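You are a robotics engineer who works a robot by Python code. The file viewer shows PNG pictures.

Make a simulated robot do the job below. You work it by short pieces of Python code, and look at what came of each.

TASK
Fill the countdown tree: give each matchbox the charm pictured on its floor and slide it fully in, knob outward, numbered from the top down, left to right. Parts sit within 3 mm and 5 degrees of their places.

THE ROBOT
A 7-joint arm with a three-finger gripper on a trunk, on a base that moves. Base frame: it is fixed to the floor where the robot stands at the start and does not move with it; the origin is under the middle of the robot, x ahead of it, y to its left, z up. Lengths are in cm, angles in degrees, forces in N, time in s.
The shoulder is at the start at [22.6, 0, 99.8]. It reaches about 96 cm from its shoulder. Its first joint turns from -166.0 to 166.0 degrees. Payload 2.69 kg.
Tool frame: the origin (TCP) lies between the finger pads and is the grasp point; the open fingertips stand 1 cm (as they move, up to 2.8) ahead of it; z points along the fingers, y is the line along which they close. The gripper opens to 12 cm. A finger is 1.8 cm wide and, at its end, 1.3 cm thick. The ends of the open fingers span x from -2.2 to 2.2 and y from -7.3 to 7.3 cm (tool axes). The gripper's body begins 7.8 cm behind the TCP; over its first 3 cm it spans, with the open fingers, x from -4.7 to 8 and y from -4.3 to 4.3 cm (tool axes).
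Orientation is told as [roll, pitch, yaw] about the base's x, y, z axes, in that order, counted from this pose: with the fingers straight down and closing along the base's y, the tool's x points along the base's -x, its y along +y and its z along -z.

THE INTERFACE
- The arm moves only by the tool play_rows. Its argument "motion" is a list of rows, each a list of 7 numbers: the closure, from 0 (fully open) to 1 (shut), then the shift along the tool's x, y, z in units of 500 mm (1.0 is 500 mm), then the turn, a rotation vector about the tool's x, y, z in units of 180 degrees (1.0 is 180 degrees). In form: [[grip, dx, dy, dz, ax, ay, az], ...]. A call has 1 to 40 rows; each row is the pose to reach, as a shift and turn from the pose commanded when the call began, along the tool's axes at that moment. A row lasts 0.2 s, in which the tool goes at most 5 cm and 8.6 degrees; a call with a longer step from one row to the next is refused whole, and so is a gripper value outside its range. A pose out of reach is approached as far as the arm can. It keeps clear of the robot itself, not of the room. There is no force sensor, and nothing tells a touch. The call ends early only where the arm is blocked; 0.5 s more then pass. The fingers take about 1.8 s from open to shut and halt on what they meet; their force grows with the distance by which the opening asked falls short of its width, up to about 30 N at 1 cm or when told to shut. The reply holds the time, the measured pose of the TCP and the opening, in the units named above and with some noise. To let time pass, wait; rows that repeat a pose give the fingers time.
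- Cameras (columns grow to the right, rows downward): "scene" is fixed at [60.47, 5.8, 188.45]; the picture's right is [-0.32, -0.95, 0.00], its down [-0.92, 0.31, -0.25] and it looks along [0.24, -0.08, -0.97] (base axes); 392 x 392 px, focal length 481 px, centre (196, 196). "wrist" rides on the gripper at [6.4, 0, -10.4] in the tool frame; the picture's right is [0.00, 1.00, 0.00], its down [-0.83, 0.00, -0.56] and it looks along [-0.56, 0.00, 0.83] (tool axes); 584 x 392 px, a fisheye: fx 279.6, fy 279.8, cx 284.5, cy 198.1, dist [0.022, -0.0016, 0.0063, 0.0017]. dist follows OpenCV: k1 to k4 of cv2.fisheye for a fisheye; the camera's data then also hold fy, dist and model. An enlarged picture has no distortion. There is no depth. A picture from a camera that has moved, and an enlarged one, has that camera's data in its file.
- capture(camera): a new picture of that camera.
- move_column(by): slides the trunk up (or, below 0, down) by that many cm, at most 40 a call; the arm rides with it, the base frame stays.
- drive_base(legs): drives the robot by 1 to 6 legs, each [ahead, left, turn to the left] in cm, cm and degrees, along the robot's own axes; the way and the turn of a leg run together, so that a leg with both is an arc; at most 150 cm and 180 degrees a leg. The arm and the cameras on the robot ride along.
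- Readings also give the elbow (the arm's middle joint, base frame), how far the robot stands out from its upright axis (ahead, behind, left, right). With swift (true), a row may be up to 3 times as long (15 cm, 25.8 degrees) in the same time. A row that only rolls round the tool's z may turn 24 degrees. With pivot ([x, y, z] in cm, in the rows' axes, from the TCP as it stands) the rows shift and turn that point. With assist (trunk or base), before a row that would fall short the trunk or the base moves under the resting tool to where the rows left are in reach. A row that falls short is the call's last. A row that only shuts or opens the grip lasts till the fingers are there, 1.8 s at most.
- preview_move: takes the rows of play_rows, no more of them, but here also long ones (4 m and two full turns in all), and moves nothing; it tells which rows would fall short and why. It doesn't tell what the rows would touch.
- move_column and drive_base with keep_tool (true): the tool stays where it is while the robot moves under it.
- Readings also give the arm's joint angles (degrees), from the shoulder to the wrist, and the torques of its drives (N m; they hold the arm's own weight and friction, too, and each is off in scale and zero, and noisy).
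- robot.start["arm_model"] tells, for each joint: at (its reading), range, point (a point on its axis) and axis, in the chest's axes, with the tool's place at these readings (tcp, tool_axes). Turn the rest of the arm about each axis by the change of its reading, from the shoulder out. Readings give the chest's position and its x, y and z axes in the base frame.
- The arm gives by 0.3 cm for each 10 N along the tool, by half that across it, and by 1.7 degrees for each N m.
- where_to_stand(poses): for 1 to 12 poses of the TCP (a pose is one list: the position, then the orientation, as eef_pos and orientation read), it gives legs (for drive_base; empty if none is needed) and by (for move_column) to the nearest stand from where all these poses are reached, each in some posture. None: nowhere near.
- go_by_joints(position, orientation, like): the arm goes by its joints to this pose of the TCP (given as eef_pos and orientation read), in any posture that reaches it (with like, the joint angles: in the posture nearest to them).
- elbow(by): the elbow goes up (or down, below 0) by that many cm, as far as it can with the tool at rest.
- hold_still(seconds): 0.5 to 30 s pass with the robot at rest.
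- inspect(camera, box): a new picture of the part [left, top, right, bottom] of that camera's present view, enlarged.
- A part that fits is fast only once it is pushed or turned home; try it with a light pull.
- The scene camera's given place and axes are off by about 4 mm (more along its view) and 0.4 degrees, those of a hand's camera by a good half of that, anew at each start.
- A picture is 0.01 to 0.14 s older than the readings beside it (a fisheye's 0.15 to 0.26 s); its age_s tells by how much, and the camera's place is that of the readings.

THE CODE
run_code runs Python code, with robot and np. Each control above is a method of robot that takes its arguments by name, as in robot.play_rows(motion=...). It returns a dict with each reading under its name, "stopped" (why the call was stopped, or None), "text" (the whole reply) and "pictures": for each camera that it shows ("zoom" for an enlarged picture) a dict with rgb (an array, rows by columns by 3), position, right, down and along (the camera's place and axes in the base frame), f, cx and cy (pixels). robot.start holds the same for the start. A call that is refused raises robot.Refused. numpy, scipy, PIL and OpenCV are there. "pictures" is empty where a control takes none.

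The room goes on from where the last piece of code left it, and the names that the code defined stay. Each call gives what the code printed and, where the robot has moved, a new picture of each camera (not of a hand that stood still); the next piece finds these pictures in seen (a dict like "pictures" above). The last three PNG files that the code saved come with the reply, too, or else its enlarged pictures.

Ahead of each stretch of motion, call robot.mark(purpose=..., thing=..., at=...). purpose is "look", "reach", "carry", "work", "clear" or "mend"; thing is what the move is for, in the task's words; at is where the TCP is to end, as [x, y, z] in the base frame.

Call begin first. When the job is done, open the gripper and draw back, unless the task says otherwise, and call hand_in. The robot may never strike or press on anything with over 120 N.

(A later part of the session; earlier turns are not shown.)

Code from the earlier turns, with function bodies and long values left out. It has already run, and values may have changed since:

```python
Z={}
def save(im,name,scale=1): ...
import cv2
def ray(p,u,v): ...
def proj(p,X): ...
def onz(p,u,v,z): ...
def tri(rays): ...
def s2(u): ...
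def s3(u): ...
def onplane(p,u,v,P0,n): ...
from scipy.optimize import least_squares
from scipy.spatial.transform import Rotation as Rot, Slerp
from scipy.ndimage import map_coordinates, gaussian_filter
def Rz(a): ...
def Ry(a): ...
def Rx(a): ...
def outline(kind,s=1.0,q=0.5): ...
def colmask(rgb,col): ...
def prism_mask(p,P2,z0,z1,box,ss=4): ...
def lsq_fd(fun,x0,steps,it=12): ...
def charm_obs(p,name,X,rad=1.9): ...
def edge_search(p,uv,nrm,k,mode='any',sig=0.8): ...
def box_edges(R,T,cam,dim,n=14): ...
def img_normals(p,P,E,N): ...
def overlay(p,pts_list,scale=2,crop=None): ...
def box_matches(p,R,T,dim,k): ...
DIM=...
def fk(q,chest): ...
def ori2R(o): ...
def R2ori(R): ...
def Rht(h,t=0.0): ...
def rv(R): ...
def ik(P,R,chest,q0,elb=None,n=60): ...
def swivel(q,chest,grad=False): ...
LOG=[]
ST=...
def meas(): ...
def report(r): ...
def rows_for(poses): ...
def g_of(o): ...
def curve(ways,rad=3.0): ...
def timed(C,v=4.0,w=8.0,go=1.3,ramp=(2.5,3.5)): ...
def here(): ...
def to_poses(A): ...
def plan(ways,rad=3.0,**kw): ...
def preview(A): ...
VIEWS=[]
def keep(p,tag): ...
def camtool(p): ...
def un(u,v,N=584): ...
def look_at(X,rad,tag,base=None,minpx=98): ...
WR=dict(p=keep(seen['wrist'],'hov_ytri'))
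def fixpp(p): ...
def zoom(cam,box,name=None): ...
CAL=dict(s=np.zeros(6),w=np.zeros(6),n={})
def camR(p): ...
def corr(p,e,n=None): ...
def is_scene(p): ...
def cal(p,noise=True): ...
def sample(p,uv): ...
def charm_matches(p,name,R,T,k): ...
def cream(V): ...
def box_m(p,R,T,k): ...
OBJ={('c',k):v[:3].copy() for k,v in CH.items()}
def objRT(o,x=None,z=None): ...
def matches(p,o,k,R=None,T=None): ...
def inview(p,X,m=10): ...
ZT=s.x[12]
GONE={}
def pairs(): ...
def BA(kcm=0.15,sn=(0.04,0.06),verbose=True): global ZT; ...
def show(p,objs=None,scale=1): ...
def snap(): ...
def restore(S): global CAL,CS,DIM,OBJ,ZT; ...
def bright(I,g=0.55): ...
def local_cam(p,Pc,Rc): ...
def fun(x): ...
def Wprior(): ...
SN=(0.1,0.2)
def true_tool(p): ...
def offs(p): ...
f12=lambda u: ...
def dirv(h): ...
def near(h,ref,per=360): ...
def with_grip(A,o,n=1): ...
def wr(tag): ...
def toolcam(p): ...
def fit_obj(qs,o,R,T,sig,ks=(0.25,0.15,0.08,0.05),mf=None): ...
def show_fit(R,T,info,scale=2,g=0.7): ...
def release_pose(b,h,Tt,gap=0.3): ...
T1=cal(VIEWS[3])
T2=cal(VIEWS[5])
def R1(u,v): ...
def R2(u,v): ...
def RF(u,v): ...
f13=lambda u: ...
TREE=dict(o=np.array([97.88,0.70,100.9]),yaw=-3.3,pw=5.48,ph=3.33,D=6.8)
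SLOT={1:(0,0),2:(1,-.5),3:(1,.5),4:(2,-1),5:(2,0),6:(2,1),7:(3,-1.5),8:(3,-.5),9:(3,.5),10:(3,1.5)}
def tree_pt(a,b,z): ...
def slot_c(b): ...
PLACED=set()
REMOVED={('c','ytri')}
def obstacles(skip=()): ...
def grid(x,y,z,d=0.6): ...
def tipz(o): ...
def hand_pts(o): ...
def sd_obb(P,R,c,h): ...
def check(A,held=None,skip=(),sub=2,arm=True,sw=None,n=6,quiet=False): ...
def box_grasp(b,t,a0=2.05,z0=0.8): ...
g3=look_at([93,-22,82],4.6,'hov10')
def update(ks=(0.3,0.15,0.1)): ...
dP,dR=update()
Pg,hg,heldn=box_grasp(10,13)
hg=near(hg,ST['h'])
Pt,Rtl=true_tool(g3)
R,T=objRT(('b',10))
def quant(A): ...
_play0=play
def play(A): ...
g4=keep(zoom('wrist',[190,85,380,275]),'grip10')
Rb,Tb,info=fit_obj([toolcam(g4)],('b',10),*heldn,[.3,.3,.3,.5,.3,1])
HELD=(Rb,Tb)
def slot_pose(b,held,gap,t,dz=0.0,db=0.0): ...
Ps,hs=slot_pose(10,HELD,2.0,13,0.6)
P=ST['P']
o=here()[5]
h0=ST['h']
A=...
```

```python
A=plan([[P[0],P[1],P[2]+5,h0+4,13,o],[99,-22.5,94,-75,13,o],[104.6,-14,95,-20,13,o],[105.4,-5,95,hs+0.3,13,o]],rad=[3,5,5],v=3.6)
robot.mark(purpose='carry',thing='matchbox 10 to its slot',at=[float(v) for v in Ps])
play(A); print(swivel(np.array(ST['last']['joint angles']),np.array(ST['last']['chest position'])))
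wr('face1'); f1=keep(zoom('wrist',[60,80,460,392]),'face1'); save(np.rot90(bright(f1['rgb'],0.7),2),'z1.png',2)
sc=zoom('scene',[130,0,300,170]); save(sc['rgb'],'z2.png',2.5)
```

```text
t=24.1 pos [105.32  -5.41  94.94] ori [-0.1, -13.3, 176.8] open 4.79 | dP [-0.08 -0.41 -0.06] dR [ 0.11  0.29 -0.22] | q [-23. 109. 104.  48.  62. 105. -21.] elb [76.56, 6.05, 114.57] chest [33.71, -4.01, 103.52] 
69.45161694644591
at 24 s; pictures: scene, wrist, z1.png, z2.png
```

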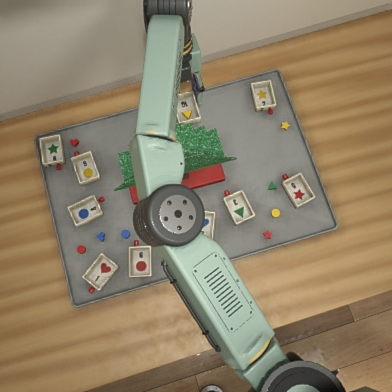

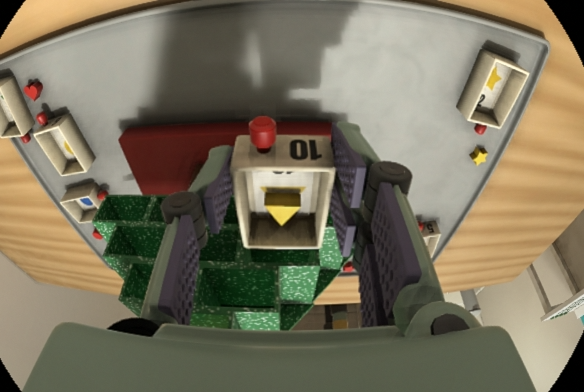

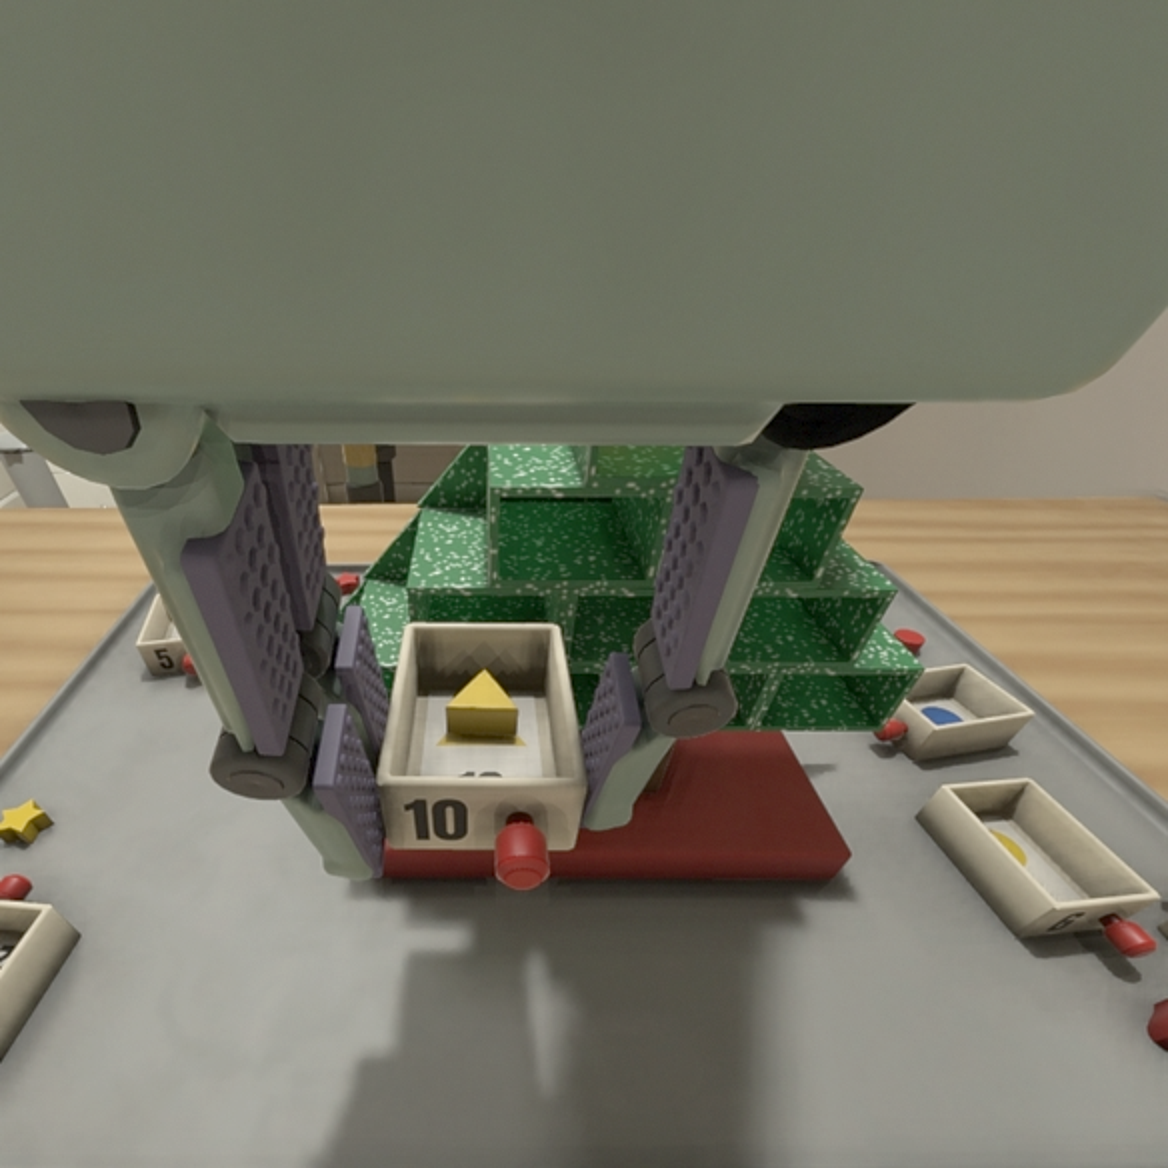

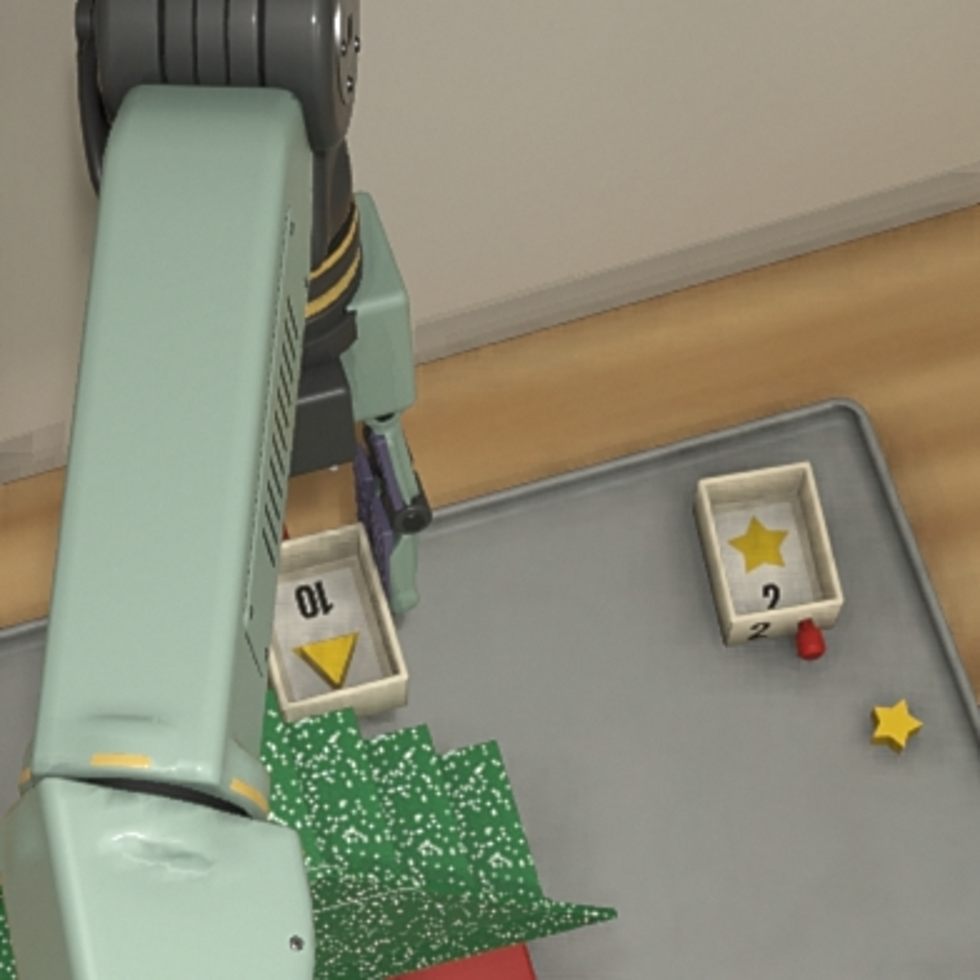

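```python
f2=keep(zoom('wrist',[190,225,330,345]),'face1'); f3=keep(zoom('wrist',[85,180,195,290]),'face1')
save(np.rot90(bright(f2['rgb'],0.6),2),'z1.png',2); save(np.rot90(bright(f3['rgb'],0.6),2),'z2.png',2)
look_at([105,-25,82],5,'face1'); look_at([101,20.3,82],6,'face1'); look_at([96.4,-27.8,81],3,'face1'); look_at([108,24,81],5,'face1'); look_at([91,23,82],5,'face1')
g5=keep(zoom('wrist',[190,85,380,275]),'face1')
dP,dR=update((0.5,0.3,0.15,0.1))
Rb2,Tb2,info=fit_obj([toolcam(g5)],('b',10),*HELD,[.3,.3,.3,.5,.5,1]); print(info['x'],info['sd'],info['n'],info['res'])
```

```text
103 med res px 0.30 S [-0.43  0.01 -0.33 -0.2  -0.3   0.3 ] W [ 0.14 -0.27  0.06  0.03 -0.32  0.12] sdW [0.03 0.03 0.04 0.06 0.06 0.06] ZT 80.41+-0.07 bias [-0.05 -0.27] {'L': 6.575, 'W': 4.775, 'H': 2.606, 't': 0.189, 'r': 0.08, 'star': 1.082, 'tri': 1.201, 'disc': 0.913, 'heart': 1.032, 'q': 0.58, 'th': 1.087}
stop noise [0.04 0.08 0.02 0.24 0.02 0.06] offs [ 0.19 -0.47  0.05] [ 0.04 -0.18 -0.27]
[ 0.02  0.01  0.02  0.09  0.11 -0.18] [0.02 0.01 0.01 0.25 0.31 0.12] 46 0.5668894778975508
at 24 s; pictures: z1.png, z2.png
```

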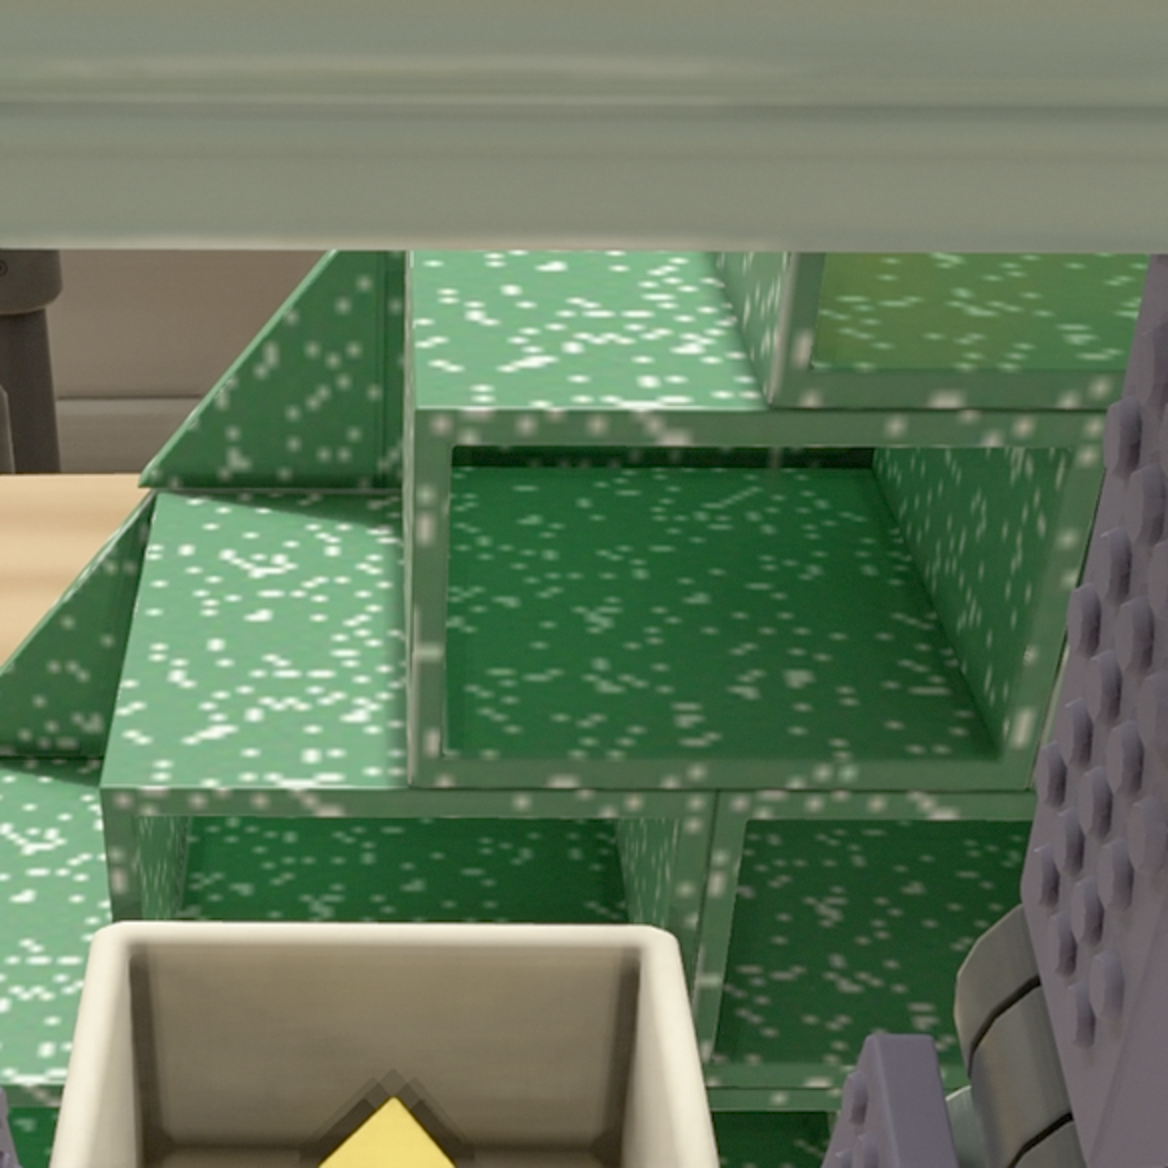

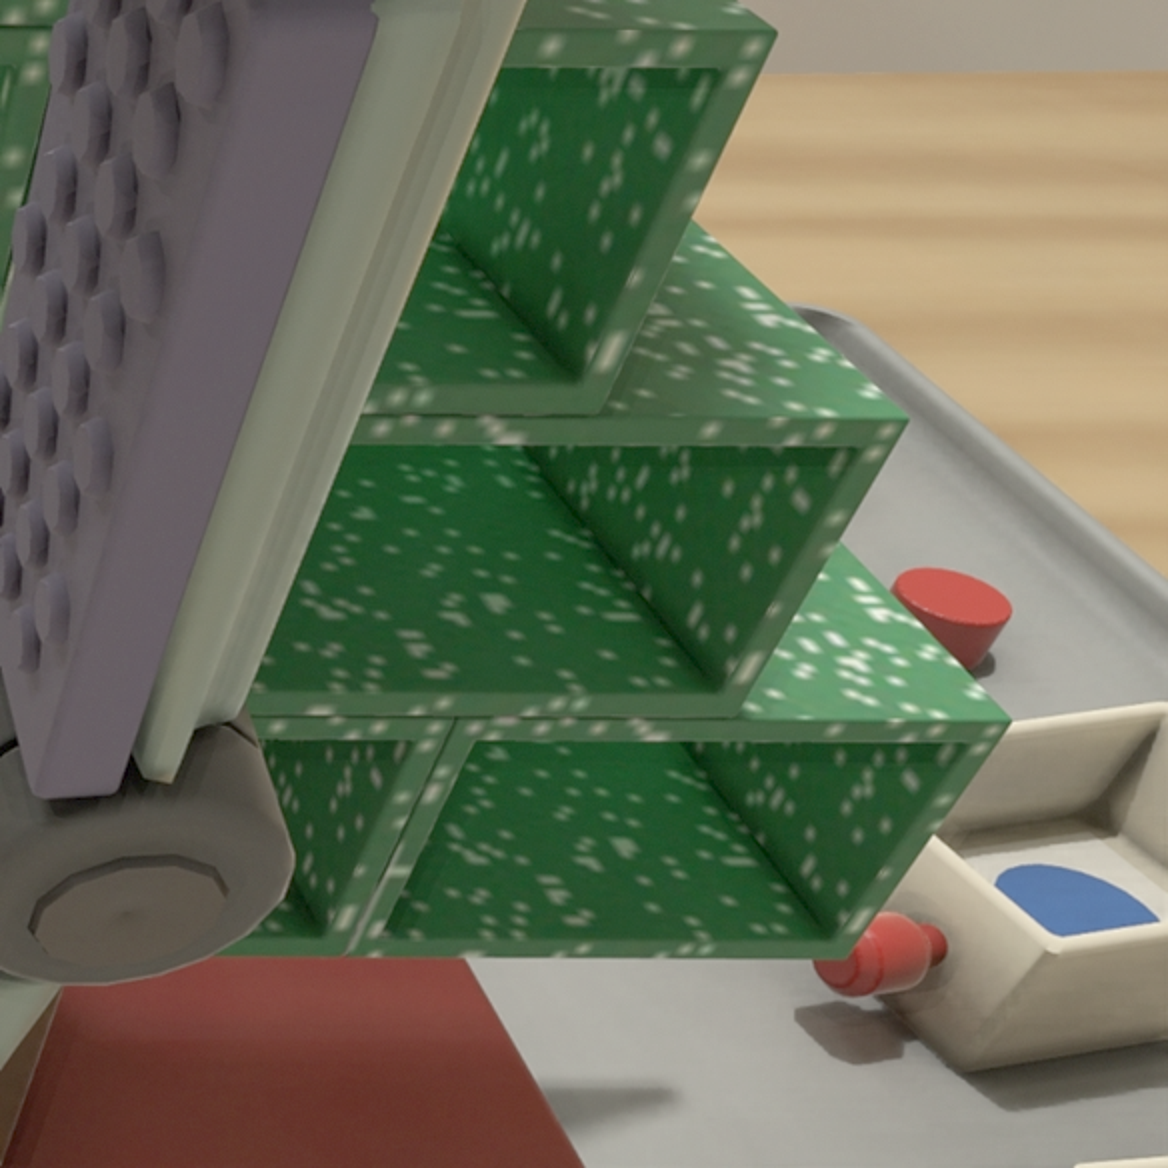

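```python
CP=[]
def cp(p,u,v,b,sb,sz,inner): CP.append((p,np.array(un(u,v)),b,sb,sz,inner))
for a in [(414,408,2,-1,1,0),(410,786,2,-1,-1,0),(453,446,2,-1,1,1),(443,753,2,-1,-1,1),(1001,758,2,1,-1,1),(1064,447,2,1,1,1),(1031,790,2,1,-1,0),(773,405,1,-1,-1,0),(812,368,1,-1,-1,1),(101,786,4,-1,1,0),(135,817,4,-1,1,1),(719,791,5,-1,1,0),(745,820,5,-1,1,1)]: cp(f2,*a)
for a in [(776,32,3,1,1,0),(714,67,3,1,1,1),(583,381,3,1,-1,1),(600,414,3,1,-1,0),(908,420,6,1,1,0),(856,446,6,1,1,1),(722,691,6,1,-1,1),(739,717,6,1,-1,0),(1011,720,10,1,1,0),(968,741,10,1,1,1),(836,938,10,1,-1,1),(851,958,10,1,-1,0),(457,717,10,-1,1,0),(473,740,10,-1,1,1),(381,937,10,-1,-1,1),(346,955,10,-1,-1,0)]: cp(f3,*a)
# the same outer corners in the earlier views
OLD=[(T1,un(755,144),1,-1),(T1,un(837,235),2,-1),(T1,un(917,325),4,-1),(T1,un(997,413),7,-1),(T2,un(700,365),1,1),(T2,un(883,373),1,-1),(T2,un(984,475),2,-1),(T2,un(1081,573),4,-1)]
for u,v,b,sb in [(1029,157,1,1),(1190,117,1,-1),(958,217,3,1),(1273,136,2,-1),(892,271,6,1),(1351,154,4,-1),(830,323,10,1),(1423,171,7,-1)]: OLD.append((Z['f'],(s2(u-784),s2(v)),b,sb))
OLD=[((VIEWS[3] if p is T1 else VIEWS[5] if p is T2 else p),uv,b,sb) for p,uv,b,sb in OLD]
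def fpt(x,b,sb,sz,inner):
    r,c=SLOT[b]; return x[:3]+Rz(x[3])@np.array([0,c*x[4]+sb*(x[4]/2-inner*x[6]),-(r+.5)*x[5]+sz*(x[5]/2-inner*x[7])])
def fun(x):
    r=[(proj(corr(cal(p),x[8:14]),fpt(x,b,sb,sz,i))-uv)/0.8 for p,uv,b,sb,sz,i in CP]
    r+=[(proj(cal(p),fpt(x,b,sb,1,0)+x[14+3*(0 if p is VIEWS[3] else 1 if p is VIEWS[5] else 2):][:3])-uv)/0.6 for p,uv,b,sb in OLD]
    return np.r_[np.concatenate(r),x[8:14]/[.04,.04,.04,.1,.1,.1],x[14:]/0.07]
s=least_squares(fun,np.r_[TREE['o'],-3.3,5.48,3.33,.28,.28,np.zeros(15)],loss='soft_l1')
np.set_printoptions(precision=3); print(s.x); print(np.sqrt(np.diag(np.linalg.inv(s.jac.T@s.jac)))[:8]); np.set_printoptions(precision=1); print(s.fun); np.set_printoptions(precision=2)
print('inner',s.x[4]-2*s.x[6],s.x[5]-2*s.x[7])
TX=s.x.copy()
q=corr(cal(f2),s.x[8:14]); zf=s.x[2]-2*s.x[5]+s.x[7]
print('slot 2 back wall', (onz(q,*un(660,467),zf)-s.x[:3])@Rz(s.x[3]), 'step', (onz(q,*un(300,492),s.x[2]-2*s.x[5])-s.x[:3])@Rz(s.x[3]))
```

```text
[ 97.909   0.751 100.907  -3.594   5.492   3.285   0.295   0.31   -0.012  -0.006   0.026  -0.439   0.049   0.108  -0.067   0.026  -0.027  -0.027
   0.013  -0.029   0.049   0.001  -0.008]
[0.049 0.036 0.051 0.096 0.01  0.01  0.006 0.005]
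[-1.2  0.5  0.3 -0.5  0.3 -1.  -0.4 -1.3 -0.   0.2 -4.9 -2.1  2.5  0.2  3.5 -2.4  0.6  0.2  0.   0.5 -1.1  0.3  0.5  1.7 -1.2  0.4 -1.1  1.5 -4.2
 -1.9  2.7 -0.3  1.4  0.1 -2.   2.9 -2.2 -0.4  0.9  0.3  1.8  0.5 -2.9  1.5 -0.3 -0.9  0.9 -0.3  2.2 -0.9  0.2  1.4 -1.1  0.   0.4  0.5  1.7 -1.1
 -0.4 -0.6 -0.2 -0.4 -0.3  0.5  1.1  1.3  0.1  0.5 -0.3 -0.1  0.1  0.   0.1 -0.2 -1.5  1.3  0.7  0.  -0.5 -0.3  0.7  0.1 -0.3  0.2  0.2 -0.1 -0.1
 -0.2  0.7 -0.3 -0.3 -0.2  0.7 -4.4  0.5  1.1 -1.   0.4 -0.4 -0.4  0.2 -0.4  0.7  0.  -0.1]
inner 4.901207440761569 2.665790870056088
slot 2 back wall [-6.64 -2.64 -6.26] step [-6.67 -6.67 -6.57]
at 24 s; pictures: none, as the robot has not moved
```

```python
S_=snap()
Ms=BA(0.1,sn=SN,verbose=False)
def trial(eps_w=0,eps_s=0,asp=0):
    stops=sorted({m[0]['idx'] for m in Ms if not is_scene(m[0])}); ob=list(OBJ); kinds=['star','tri','disc','heart']; o0=27; n0=o0+3*len(ob)
    x0=np.r_[CAL['s'],CAL['w'],ZT,np.ones(8),0,0,0,0,0,0,np.concatenate([OBJ[o] for o in ob]),np.concatenate([CAL['n'][i] for i in stops])]
    def one(x,m):
        p,o,Pl,Q,nr,sg=m; i=o0+3*ob.index(o)
        if is_scene(p): q=corr(p,x[:6]); bias=x[21]; q['f']=q['f']*(1+x[23]/100)
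        else: j=n0+6*stops.index(p['idx']); q=corr(p,x[6:12],x[j:j+6]); bias=x[22]; q['f']=q['f']*(1+x[24]/100); q['cx']+=x[25]*q['f']/280; q['cy']+=x[26]*q['f']/280
        S=x[13:16] if o[0]=='b' else np.array([x[16+kinds.index(o[1][1:])]]*2+[x[20]])
        return (np.sum((proj(q,(Pl*S)@Rz(x[i+2]).T+np.r_[x[i:i+2],x[12]])-Q)*nr,1)+bias)/sg
    def idx(m):
        p,o=m[:2]; i=o0+3*ob.index(o); I=[12,i,i+1,i+2]+([13,14,15] if o[0]=='b' else [16+kinds.index(o[1][1:]),20])
        if is_scene(p): return I+list(range(6))+[21,23]
        j=n0+6*stops.index(p['idx']); return I+list(range(6,12))+list(range(j,j+6))+[22,24,25,26]
    pm=x0.copy(); pm[:12]=0; pm[n0:]=0
    ps=np.r_[[.4,.4,.7,.4,.4,.4],[.2,.2,.3,.4,.4,.4],2,np.ones(8)*0.1,0.3,0.3,eps_s+1e-6,eps_w+1e-6,asp+1e-6,asp+1e-6,np.tile([3,3,20],len(ob)),np.tile([.08]*3+[.1]*3,len(stops))]
    x=x0.copy()
    for it in range(8):
        Hs=np.diag(1/ps**2); g=(x-pm)/ps**2; cost=0
        for m in Ms:
            I=idx(m); r=one(x,m); J=np.zeros((len(r),len(I)))
            for c,i in enumerate(I):
                x[i]+=1e-4; J[:,c]=(one(x,m)-r)/1e-4; x[i]-=1e-4
            k=np.sqrt(max(1,len(r)/10)); w=1/(1+(r*k/1.5)**2); cost+=np.sum(np.log(1/w))*(1.5/k)**2
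            Hs[np.ix_(I,I)]+=J.T@(J*w[:,None]); g[I]+=J.T@(w*r)
        x-=np.linalg.solve(Hs,g)
    sd=np.sqrt(np.diag(np.linalg.inv(Hs)))
    print('cost %.1f prior %.1f'%(cost,np.sum(((x-pm)/ps)**2)),'S',x[:6],'W',x[6:12],'ZT %.2f'%x[12],'dims',x[13:16]*[DIM[k] for k in 'LWH'],'intr',x[23:27],sd[23:27])
    print(x[n0:].reshape(-1,6).T)
trial(); trial(2,0); trial(2,2,3)
```

```text
cost 1009.3 prior 63.7 S [-0.46 -0.07 -0.36 -0.21 -0.28  0.32] W [ 0.17 -0.14  0.01  0.13 -0.36  0.16] ZT 80.54 dims [6.57 4.77 2.6 ] intr [-0.  0.  0.  0.] [0. 0. 0. 0.]
[[-0.06  0.03 -0.01  0.06 -0.06  0.04 -0.    0.03]
 [-0.07  0.02 -0.04  0.11  0.01 -0.02 -0.07  0.04]
 [ 0.06 -0.09  0.09 -0.14  0.02 -0.06  0.13 -0.01]
 [ 0.06  0.28 -0.03 -0.4  -0.01 -0.06  0.02  0.16]
 [ 0.14 -0.04 -0.05 -0.24  0.03  0.08  0.01  0.05]
 [ 0.09  0.14 -0.11  0.04 -0.07 -0.1  -0.    0.03]]
cost 1014.2 prior 63.8 S [-0.46 -0.07 -0.36 -0.21 -0.28  0.32] W [ 0.17 -0.14  0.01  0.13 -0.36  0.16] ZT 80.54 dims [6.57 4.77 2.6 ] intr [-0.  0.  0.  0.] [0.   0.06 0.   0.  ]
[[-0.06  0.03 -0.01  0.06 -0.06  0.04 -0.    0.03]
 [-0.07  0.02 -0.04  0.11  0.01 -0.02 -0.07  0.04]
 [ 0.06 -0.09  0.09 -0.14  0.02 -0.06  0.13 -0.01]
 [ 0.06  0.28 -0.03 -0.4  -0.01 -0.06  0.02  0.16]
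 [ 0.14 -0.04 -0.05 -0.24  0.03  0.08  0.01  0.05]
 [ 0.09  0.14 -0.11  0.04 -0.07 -0.1  -0.    0.03]]
cost 1042.7 prior 61.8 S [-0.6  -0.26  0.17 -0.29 -0.21  0.3 ] W [ 0.17 -0.02 -0.1  -0.02 -0.34  0.15] ZT 80.66 dims [6.56 4.77 2.61] intr [-0.55  0.1   0.19  1.07] [0.49 0.08 0.17 0.37]
[[-0.05  0.02 -0.01  0.07 -0.06  0.04 -0.01  0.04]
 [-0.03  0.04 -0.02  0.1  -0.01 -0.04 -0.08  0.03]
 [ 0.07 -0.11  0.08 -0.14  0.03 -0.06  0.14 -0.01]
 [ 0.07  0.25 -0.04 -0.39  0.   -0.04  0.01  0.14]
 [ 0.13 -0.03 -0.04 -0.25  0.01  0.07  0.02  0.06]
 [ 0.08  0.15 -0.1   0.04 -0.07 -0.1  -0.02  0.03]]
at 24 s; pictures: none, as the robot has not moved
```

```python
restore(S_)
_be=box_edges
def boxcost(r_):
    global DIM
    D0=dict(DIM); DIM['r']=r_
    items=[(p,o) for p,o in pairs() if o[0]=='b' and not is_scene(p) and p['f']/np.linalg.norm(objRT(o)[1]-p['position'])>22]
    data=[]
    for p,o in items:
        q=cal(p); R,T=objRT(o); R,T,info=fit_obj([q],o,R,T,[.2,.2,.2,.3,.3,1],ks=(0.12,0.06))
        _,Pl,Q,nr,sg=info['Ms'][0]
        if len(Pl)>35: data.append((q,R,T,Pl,Q,nr,p['tag'],o))
    def fun(x):
        o=[]
        for j,(q,R,T,Pl,Q,nr,_,_) in enumerate(data):
            y=x[3+6*j:9+6*j]; Rr=R@Rot.from_rotvec(np.radians(y[3:])).as_matrix()
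            o.append(np.sum((proj(q,(Pl*[x[0],4.8/DIM['W'],x[1]])@Rr.T+T+y[:3])-Q)*nr,1)+x[2])
            o.append(np.degrees(rv(Rr))[:2]*0 if False else np.degrees(Rr[2,:2])/0.3)
        return np.concatenate(o)
    s=least_squares(fun,np.r_[1,1,0,np.zeros(6*len(data))],loss='cauchy',f_scale=0.4,x_scale=np.r_[.01,.01,.3,np.tile([.03]*3+[.3]*3,len(data))])
    print('r',r_,'n',len(data),len(s.fun),'cost/n %.4f'%(s.cost/len(s.fun)),'L %.3f H %.3f bias %.2f'%(s.x[0]*DIM['L'],s.x[1]*DIM['H'],s.x[2]))
    DIM=D0
for r_ in (0.02,0.08,0.13,0.18,0.24): boxcost(r_)
g6=zoom('wrist',[235,180,333,278]); g7=zoom('wrist',[228,100,340,212]); save(np.rot90(bright(g6['rgb'],0.8),2),'z1.png',2); save(np.rot90(bright(g7['rgb'],0.8),2),'z2.png',2)
```

```text
numpy/_core/fromnumeric.py:3860: RuntimeWarning: Mean of empty slice.
  return _methods._mean(a, axis=axis, dtype=dtype,
numpy/_core/_methods.py:144: RuntimeWarning: invalid value encountered in scalar divide
  ret = ret.dtype.type(ret / rcount)
r 0.02 n 9 481 cost/n 0.0363 L 6.631 H 2.623 bias 3.39
r 0.08 n 9 491 cost/n 0.0342 L 6.644 H 2.603 bias 2.91
r 0.13 n 10 530 cost/n 0.0321 L 6.585 H 2.636 bias 0.48
r 0.18 n 11 578 cost/n 0.0281 L 6.588 H 2.665 bias 0.32
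r 0.24 n 10 545 cost/n 0.0279 L 6.593 H 2.692 bias -0.14
at 24 s; pictures: z1.png, z2.png
```

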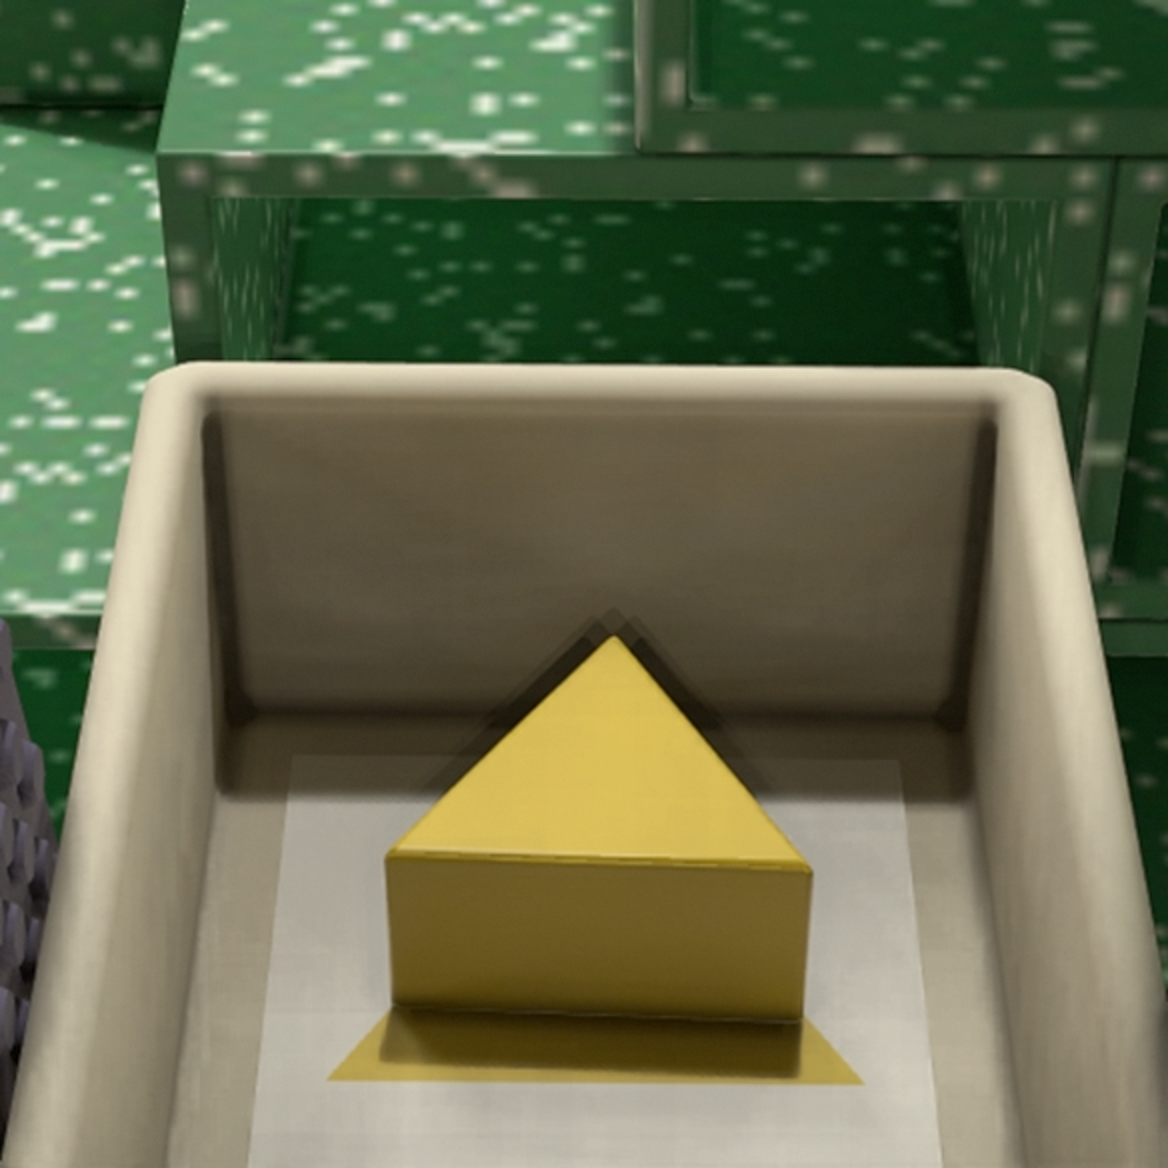

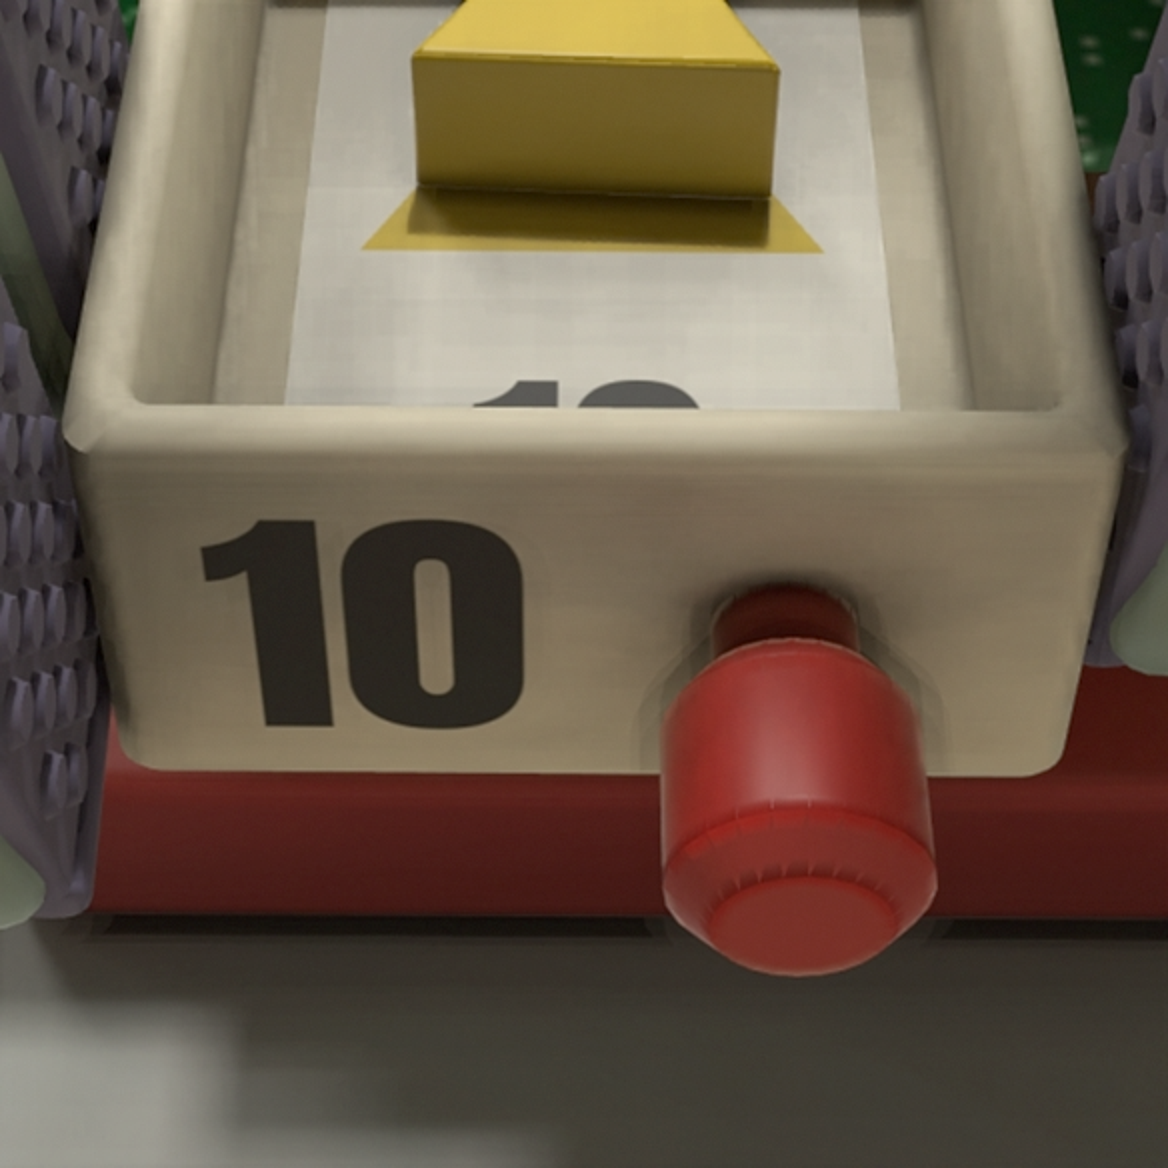

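```python
DIM.update(L=6.6,W=4.8,H=2.62,t=0.3,rv=0.2,rt=0.12,rb=0.06)
def box_edges2(c,dim,n=14):
    h=np.array([dim['L'],dim['W'],dim['H']])/2; c0=c-[0,0,h[2]]; s=np.linspace(0.09,0.91,n)*2-1; P=[];E=[];N=[];K=[];D=[]
    for ax in range(3):
        a,b=[i for i in range(3) if i!=ax]
        for sa in(-1,1):
            for sb in(-1,1):
                if (sa*c0[a]>h[a])==(sb*c0[b]>h[b]): continue
                Q=np.zeros((n,3)); Q[:,ax]=s*h[ax]; Q[:,a]=sa*h[a]; Q[:,b]=sb*h[b]
                e=np.eye(3)[ax]; nn=np.cross(e,Q[0]-c0); nn/=np.linalg.norm(nn); d=sa*np.eye(3)[a]+sb*np.eye(3)[b]
                if nn@d<0: nn=-nn
                if ax==2: Q=Q[1::2]
                k='rv' if ax==2 else 'rt' if sb>0 else 'rb'
                for q_ in Q: P.append(q_+[0,0,h[2]]); E.append(e); N.append(nn); K.append(k); D.append(nn-d)
    return map(np.array,(P,E,N,K,D))
def box_m(p,R,T,k,full=False):
    P0,E,N,K,D=box_edges2(R.T@(p['position']-T),DIM); Pl=P0+D*np.array([DIM[k_] for k_ in K])[:,None]
    uv,nr=img_normals(p,Pl@R.T+T,E@R.T,N@R.T); d=np.zeros(len(Pl)); g=d.copy()
    for m,mode in ((K=='rt','dark_out'),(K!='rt','cream')):
        if m.any(): d[m],g[m]=edge_search(p,uv[m],nr[m],k,mode)
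    Q=uv+nr*d[:,None]; H,Wd=p['rgb'].shape[:2]; Vi,Vo=sample(p,Q-2*nr),sample(p,Q+3*nr)
    ok=(g>5)&(uv[:,0]>6)&(uv[:,1]>6)&(uv[:,0]<Wd-7)&(uv[:,1]<H-7)&cream(Vi)&(((Vo[:,0]-Vo[:,2])<0.75*(Vi[:,0]-Vi[:,2]))|(Vo[:,0]>1.6*Vo[:,1]))
    return (Pl,Q,nr,ok,P0,K,D) if full else (Pl,Q,nr,ok)
for k in (0.12,0.08): Ms=BA(k,sn=SN,verbose=k==0.08)
for rep in range(2):
    items=[(p,o) for p,o in pairs() if o[0]=='b' and not is_scene(p) and p['f']/np.linalg.norm(objRT(o)[1]-p['position'])>20]
    data=[]
    for p,o in items:
        q=cal(p); R,T,info=fit_obj([q],o,*objRT(o),[.1,.1,.1,.2,.2,.5],ks=(0.1,0.05))
        sc=q['f']/((T-q['position'])@q['along']); Pl,Q,nr,ok,P0,K,D=box_m(q,R,T,max(2,int(0.05*sc)),True)
        if ok.sum()>35: data.append(([(q,P0[ok],K[ok],D[ok],Q[ok],nr[ok])],R,T,0.25,0.1))
    qs=[toolcam(g) for g in (g5,g6,g7)]; R,T,info=fit_obj(qs,('b',10),*HELD,[.3,.3,.3,.5,.5,1]); L_=[]
    for q in qs:
        Pl,Q,nr,ok,P0,K,D=box_m(q,R,T,4,True); L_.append((q,P0[ok],K[ok],D[ok],Q[ok],nr[ok]))
    data.append((L_,R,T,2,1))
    v0=np.array([DIM[k] for k in ('L','W','H','rv','rt','rb')])
    def fun(x):
        o=[]; rr=dict(zip(('rv','rt','rb'),x[3:6]))
        for j,(L_,R,T,sr,sp) in enumerate(data):
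            y=x[7+6*j:13+6*j]; Rr=R@Rot.from_rotvec(np.radians(y[3:])).as_matrix()
            for q,P0,K,D,Q,nr in L_:
                Pl=P0*(x[:3]/v0[:3])+D*np.array([rr[k] for k in K])[:,None]
                o.append(np.sum((proj(q,Pl@Rr.T+T+y[:3])-Q)*nr,1)+x[6])
            o.append(y[3:5]/sr*0.3); o.append(y[:3]/sp*0.3)
        return np.r_[np.concatenate(o),(x[1]-4.8)*100,(x[3:6]-[.2,.12,.06])*5]
    s=least_squares(fun,np.r_[v0,0,np.zeros(6*len(data))],loss='soft_l1',f_scale=0.4,x_scale=np.r_[[.02]*6,.3,np.tile([.03]*3+[.3]*3,len(data))])
    np.set_printoptions(precision=3); print(len(data),s.x[:7],np.median(np.abs(s.fun)),0.5*np.sqrt(np.diag(np.linalg.pinv(s.jac.T@s.jac)))[:7]); np.set_printoptions(precision=2)
    DIM.update(dict(zip(('L','W','H','rv','rt','rb'),s.x[:6])))
```

```text
105 med res px 0.24 S [-0.47 -0.11 -0.29 -0.27 -0.27  0.29] W [ 0.14 -0.27  0.07  0.06 -0.31  0.12] sdW [0.03 0.03 0.04 0.06 0.06 0.06] ZT 80.42+-0.07 bias [-0.15 -0.22] {'L': 6.605, 'W': 4.805, 'H': 2.59, 't': 0.3, 'r': 0.08, 'rv': 0.2, 'rt': 0.12, 'rb': 0.06, 'star': 1.094, 'tri': 1.212, 'disc': 0.915, 'heart': 1.038, 'q': 0.58, 'th': 1.065}
12 [6.611 4.799 2.626 0.247 0.139 0.187 0.231] 0.13340664569296834 [0.011 0.005 0.049 0.024 0.037 0.074 0.142]
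13 [6.61  4.799 2.584 0.252 0.142 0.147 0.205] 0.12556510265652934 [0.01  0.005 0.044 0.022 0.033 0.066 0.139]
at 24 s; pictures: none, as the robot has not moved
```

```python
DIM.update(L=6.6,W=4.8,H=2.6,rv=0.25,rt=0.14,rb=0.15)
TREE.update(o=TX[:3].copy(),yaw=-3.45,pw=5.5,ph=3.3,tw=0.3)
def tree_segs(cam):
    """edge pieces of the face in the tree frame: centre, direction, half length, outward dir, kind"""
    pw,ph,tw=TREE['pw'],TREE['ph'],TREE['tw']; S=[]
    ey_,ez_=np.array([0,1.,0]),np.array([0,0,1.])
    for b,(r,c) in SLOT.items():
        yc,zc=c*pw,-(r+.5)*ph
        if b not in PLACED:
            for u in(-1.8,-0.6,0.6,1.8): S.append(([0,yc+u,zc+ph/2-tw],ey_,0.55,-ez_,'it',b))
            for sd in(-1,1):
                ye=yc+sd*(pw/2-tw)
                if sd*(cam[1]-ye)>0.5:
                    for u in(-0.6,0.6): S.append(([0,ye,zc+u],ez_,0.55,-sd*ey_,'is',b))
        for sd in(-1,1):
            if abs(c*2)==r and (r==0 or np.sign(c)==sd):
                ye=yc+sd*pw/2
                for u in(0.7,1.9): S.append(([0,ye-sd*u,zc+ph/2],ey_,0.55,ez_,'step',b))
                if sd*(cam[1]-ye)<-0.3:
                    for u in(-1.0,0,1.0): S.append(([0,ye,zc+u],ez_,0.45,sd*ey_,'os',b))
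                    for u in(0.7,1.9,3.1,4.3,5.5): S.append(([-u,ye,zc+ph/2],np.array([1.,0,0]),0.55,sd*ey_,'side',b))
        if r==3:
            for u in(-2,-0.7,0.7,2): S.append(([0,yc+u,zc-ph/2],ey_,0.55,-ez_,'bot',b))
    return S
def green(V): return (V[...,1]>1.2*V[...,0])&(V[...,1]>1.15*V[...,2])
def hand_mask(q,Pt,Rt_,o,held=None):
    """pixels hidden by the hand (and the held box); q in any frame, (Pt,Rt_) the tool in that frame"""
    M=np.zeros(q['rgb'].shape[:2],np.uint8); z=tipz(o); parts=[]
    for xc,sd in((0,-1),(1.3,1),(-1.3,1)):
        parts.append(grid((xc-1,xc+1),(o/2-.05,o/2+1.5),(z-4.7,z+.1),9)*[1,sd,1]); parts.append(grid((xc-1.2,xc+1.2),(o/2+.3,o/2+2.2),(z-5.9,z-4.2),9)*[1,sd,1])
        parts.append(np.vstack([grid((xc-1,xc+1),(o/2+.15,o/2+2),(z-5.3,z-5.2),9),grid((xc-1,xc+1),(1.7,3.9),(-8.5,-8.4),9)])*[1,sd,1])
    parts.append(grid((-3.3,3.0),(-4.3,4.3),(-9.5,-8.15),9))
    if held is not None: parts.append(grid((-3.35,3.35),(-2.45,2.45),(-.05,2.65),9)@held[0].T+held[1]); parts.append(grid((3.3,5.1),(.2,1.6),(.6,2),9)@held[0].T+held[1])
    for P in parts:
        X=P@Rt_.T+Pt; X=X[(X-q['position'])@q['along']>0.3]
        cv2.fillConvexPoly(M,cv2.convexHull(np.clip(proj(q,X),-2e4,2e4).astype(np.int32)),1)
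    return M
def tree_matches(q,R,T,kcm,mask):
    S=tree_segs(R.T@(q['position']-T)); out=[]; H,Wd=q['rgb'].shape[:2]; G_=q['_g']
    for c,e,hl,nn,kind,b in S:
        c=np.array(c,float); X=(c+np.linspace(-hl,hl,17)[:,None]*e)@R.T+T
        if ((X-q['position'])@q['along']).min()<3: continue
        uv,nr=img_normals(q,X,np.tile(R@e,(17,1)),np.tile(R@nn,(17,1))); sc=q['f']/((X[8]-q['position'])@q['along']); k=max(2,kcm*sc)
        s=np.arange(-k-2,k+2.01,0.5); Q=uv[:,None]+nr[:,None]*s[None,:,None]
        if Q.min()<2 or Q[...,0].max()>Wd-3 or Q[...,1].max()>H-3: continue
        if mask[Q[...,1].astype(int),Q[...,0].astype(int)].any(): continue
        V=np.stack([map_coordinates(G_[...,ch],[Q[...,1],Q[...,0]],order=1) for ch in range(3)],-1)
        V=np.percentile(V,35,axis=0); Lg=np.sqrt(V+4)*12; D=Lg[2:]-Lg[:-2]; ss=s[1:-1]
        g={'it':lambda:-D[:,0]-0.5*D[:,1],'step':lambda:D.sum(1)/2}.get(kind,lambda:np.linalg.norm(D,axis=1))()
        i=int(np.clip(np.argmax(g*np.exp(-0.5*(ss/(1.3*k))**2)),1,len(ss)-2)); den=g[i-1]-2*g[i]+g[i+1]
        d=ss[i]+(0.25*(g[i-1]-g[i+1])/den if den<-1e-6 else 0)
        if abs(d)>k or g[i]<2.0 or not green(V[max(0,i-3)]): continue
        out.append((c,uv[8]+nr[8]*d,nr[8],min(1,g[i]/8),kind,b,sc))
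    return out
def fit_tree(qs,masks,R,T,sig=(.4,.4,.4,.4,.4,.4),ks=(0.3,0.15,0.08,0.06),pivot=None,free=False):
    x=np.zeros(9); sig=np.r_[sig,[0.03 if free else 1e-5]*3]; pv=np.zeros(3) if pivot is None else pivot
    def RT(x):
        Rr=R@Rot.from_rotvec(np.radians(x[3:6])).as_matrix(); return Rr,T+R@(pv+x[:3])-Rr@pv
    for kc in ks:
        Rc,Tc=RT(x); Ms=[(q,tree_matches(q,Rc,Tc,kc,m)) for q,m in zip(qs,masks)]; Ms=[(q,m) for q,m in Ms if m]
        def fun(x):
            Rc,Tc=RT(x); o=[]
            for q,m in Ms:
                C_=np.array([a[0] for a in m])*[1,1+x[6]/5.5,1+x[7]/3.3]; C_[:,2]-=x[8]*np.array([a[4]=='it' for a in m])
                o.append(np.sum((proj(q,C_@Rc.T+Tc)-np.array([a[1] for a in m]))*np.array([a[2] for a in m]),1)*np.array([np.sqrt(a[3])/np.hypot(0.3,0.008*a[6]) for a in m]))
            return np.concatenate(o)
        for it in range(8):
            r=fun(x); J=np.stack([(fun(x+1e-5*np.eye(9)[i])-r)/1e-5 for i in range(9)],1); w=1/(1+(r/max(1.5,2*np.median(np.abs(r))))**2)/2
            Hs=J.T@(J*w[:,None])+np.diag(1/sig**2); x=x-np.linalg.solve(Hs,J.T@(w*r)+x/sig**2)
    r=fun(x); Rc,Tc=RT(x)
    return Rc,Tc,dict(x=x,sd=np.sqrt(np.diag(np.linalg.inv(Hs))),n=len(r),res=np.median(np.abs(r)),Ms=Ms,r=r)
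def show_tree(q,R,T,info=None,scale=2,g=0.6):
    pw,ph,tw=TREE['pw'],TREE['ph'],TREE['tw']; P=[]
    for b,(r,c) in SLOT.items():
        for sy in(-1,1):
            for sz in(-1,1): P.append([0,c*pw+sy*(pw/2-tw),-(r+.5)*ph+sz*(ph/2-tw)]); P.append([0,c*pw+sy*pw/2,-(r+.5)*ph+sz*ph/2])
    L=[proj(q,np.array(P)@R.T+T)]
    if info:
        for q_,m in info['Ms']:
            if q_ is q: L.append(np.array([a[1] for a in m]))
    q2=dict(q); q2['rgb']=bright(q['rgb'],g); return np.rot90(overlay(q2,L,scale),2)
def tree_in_tool(p):
    Pt,Rt_=true_tool(p); return Rt_.T@Rz(TREE['yaw']),Rt_.T@(TREE['o']-Pt)
f4=keep(zoom('wrist',[255,200,375,320]),'face1')
qs=[toolcam(p) for p in (f2,f3,f4)]; masks=[hand_mask(q,np.zeros(3),np.eye(3),4.8,HELD) for q in qs]
np.set_printoptions(precision=3)
for free in (False,True):
    Rt2,Tt2,info=fit_tree(qs,masks,*tree_in_tool(f2),pivot=np.array([0,0,-7.]),free=free); print(info['x'],info['sd'],info['n'],info['res'])
    allm=[a for q,m in info['Ms'] for a in m]
    print({k:(int(sum(a[4]==k for a in allm)),round(float(np.median([r for a,r in zip(allm,info['r']) if a[4]==k])),2)) for k in set(a[4] for a in allm)})
np.set_printoptions(precision=2)
save(np.hstack([show_tree(q,Rt2,Tt2,info,1.35) for q in qs[:2]]),'z1.png')
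save(np.hstack([np.rot90(bright(q['rgb'])*(1-0.5*m[...,None]),2) for q,m in zip(qs,masks)]),'z2.png',0.8)
```

```text
[ 0.062 -0.    -0.096  0.044 -0.003 -0.012  0.    -0.    -0.   ] [0.009 0.004 0.005 0.03  0.094 0.059 0.    0.    0.   ] 66 0.6292255671561033
{'side': (17, -0.21), 'step': (11, 1.14), 'it': (17, 0.54), 'os': (11, 0.32), 'bot': (4, 1.01), 'is': (6, -0.15)}
[ 0.061  0.001 -0.11   0.031 -0.049  0.005  0.003 -0.003 -0.01 ] [0.076 0.027 0.018 0.037 0.121 0.062 0.025 0.016 0.006] 66 0.494594991024678
{'side': (17, -0.21), 'step': (11, 0.46), 'it': (17, 0.0), 'os': (11, 0.5), 'bot': (4, 1.49), 'is': (6, -0.09)}
at 24 s; pictures: z1.png, z2.png
```

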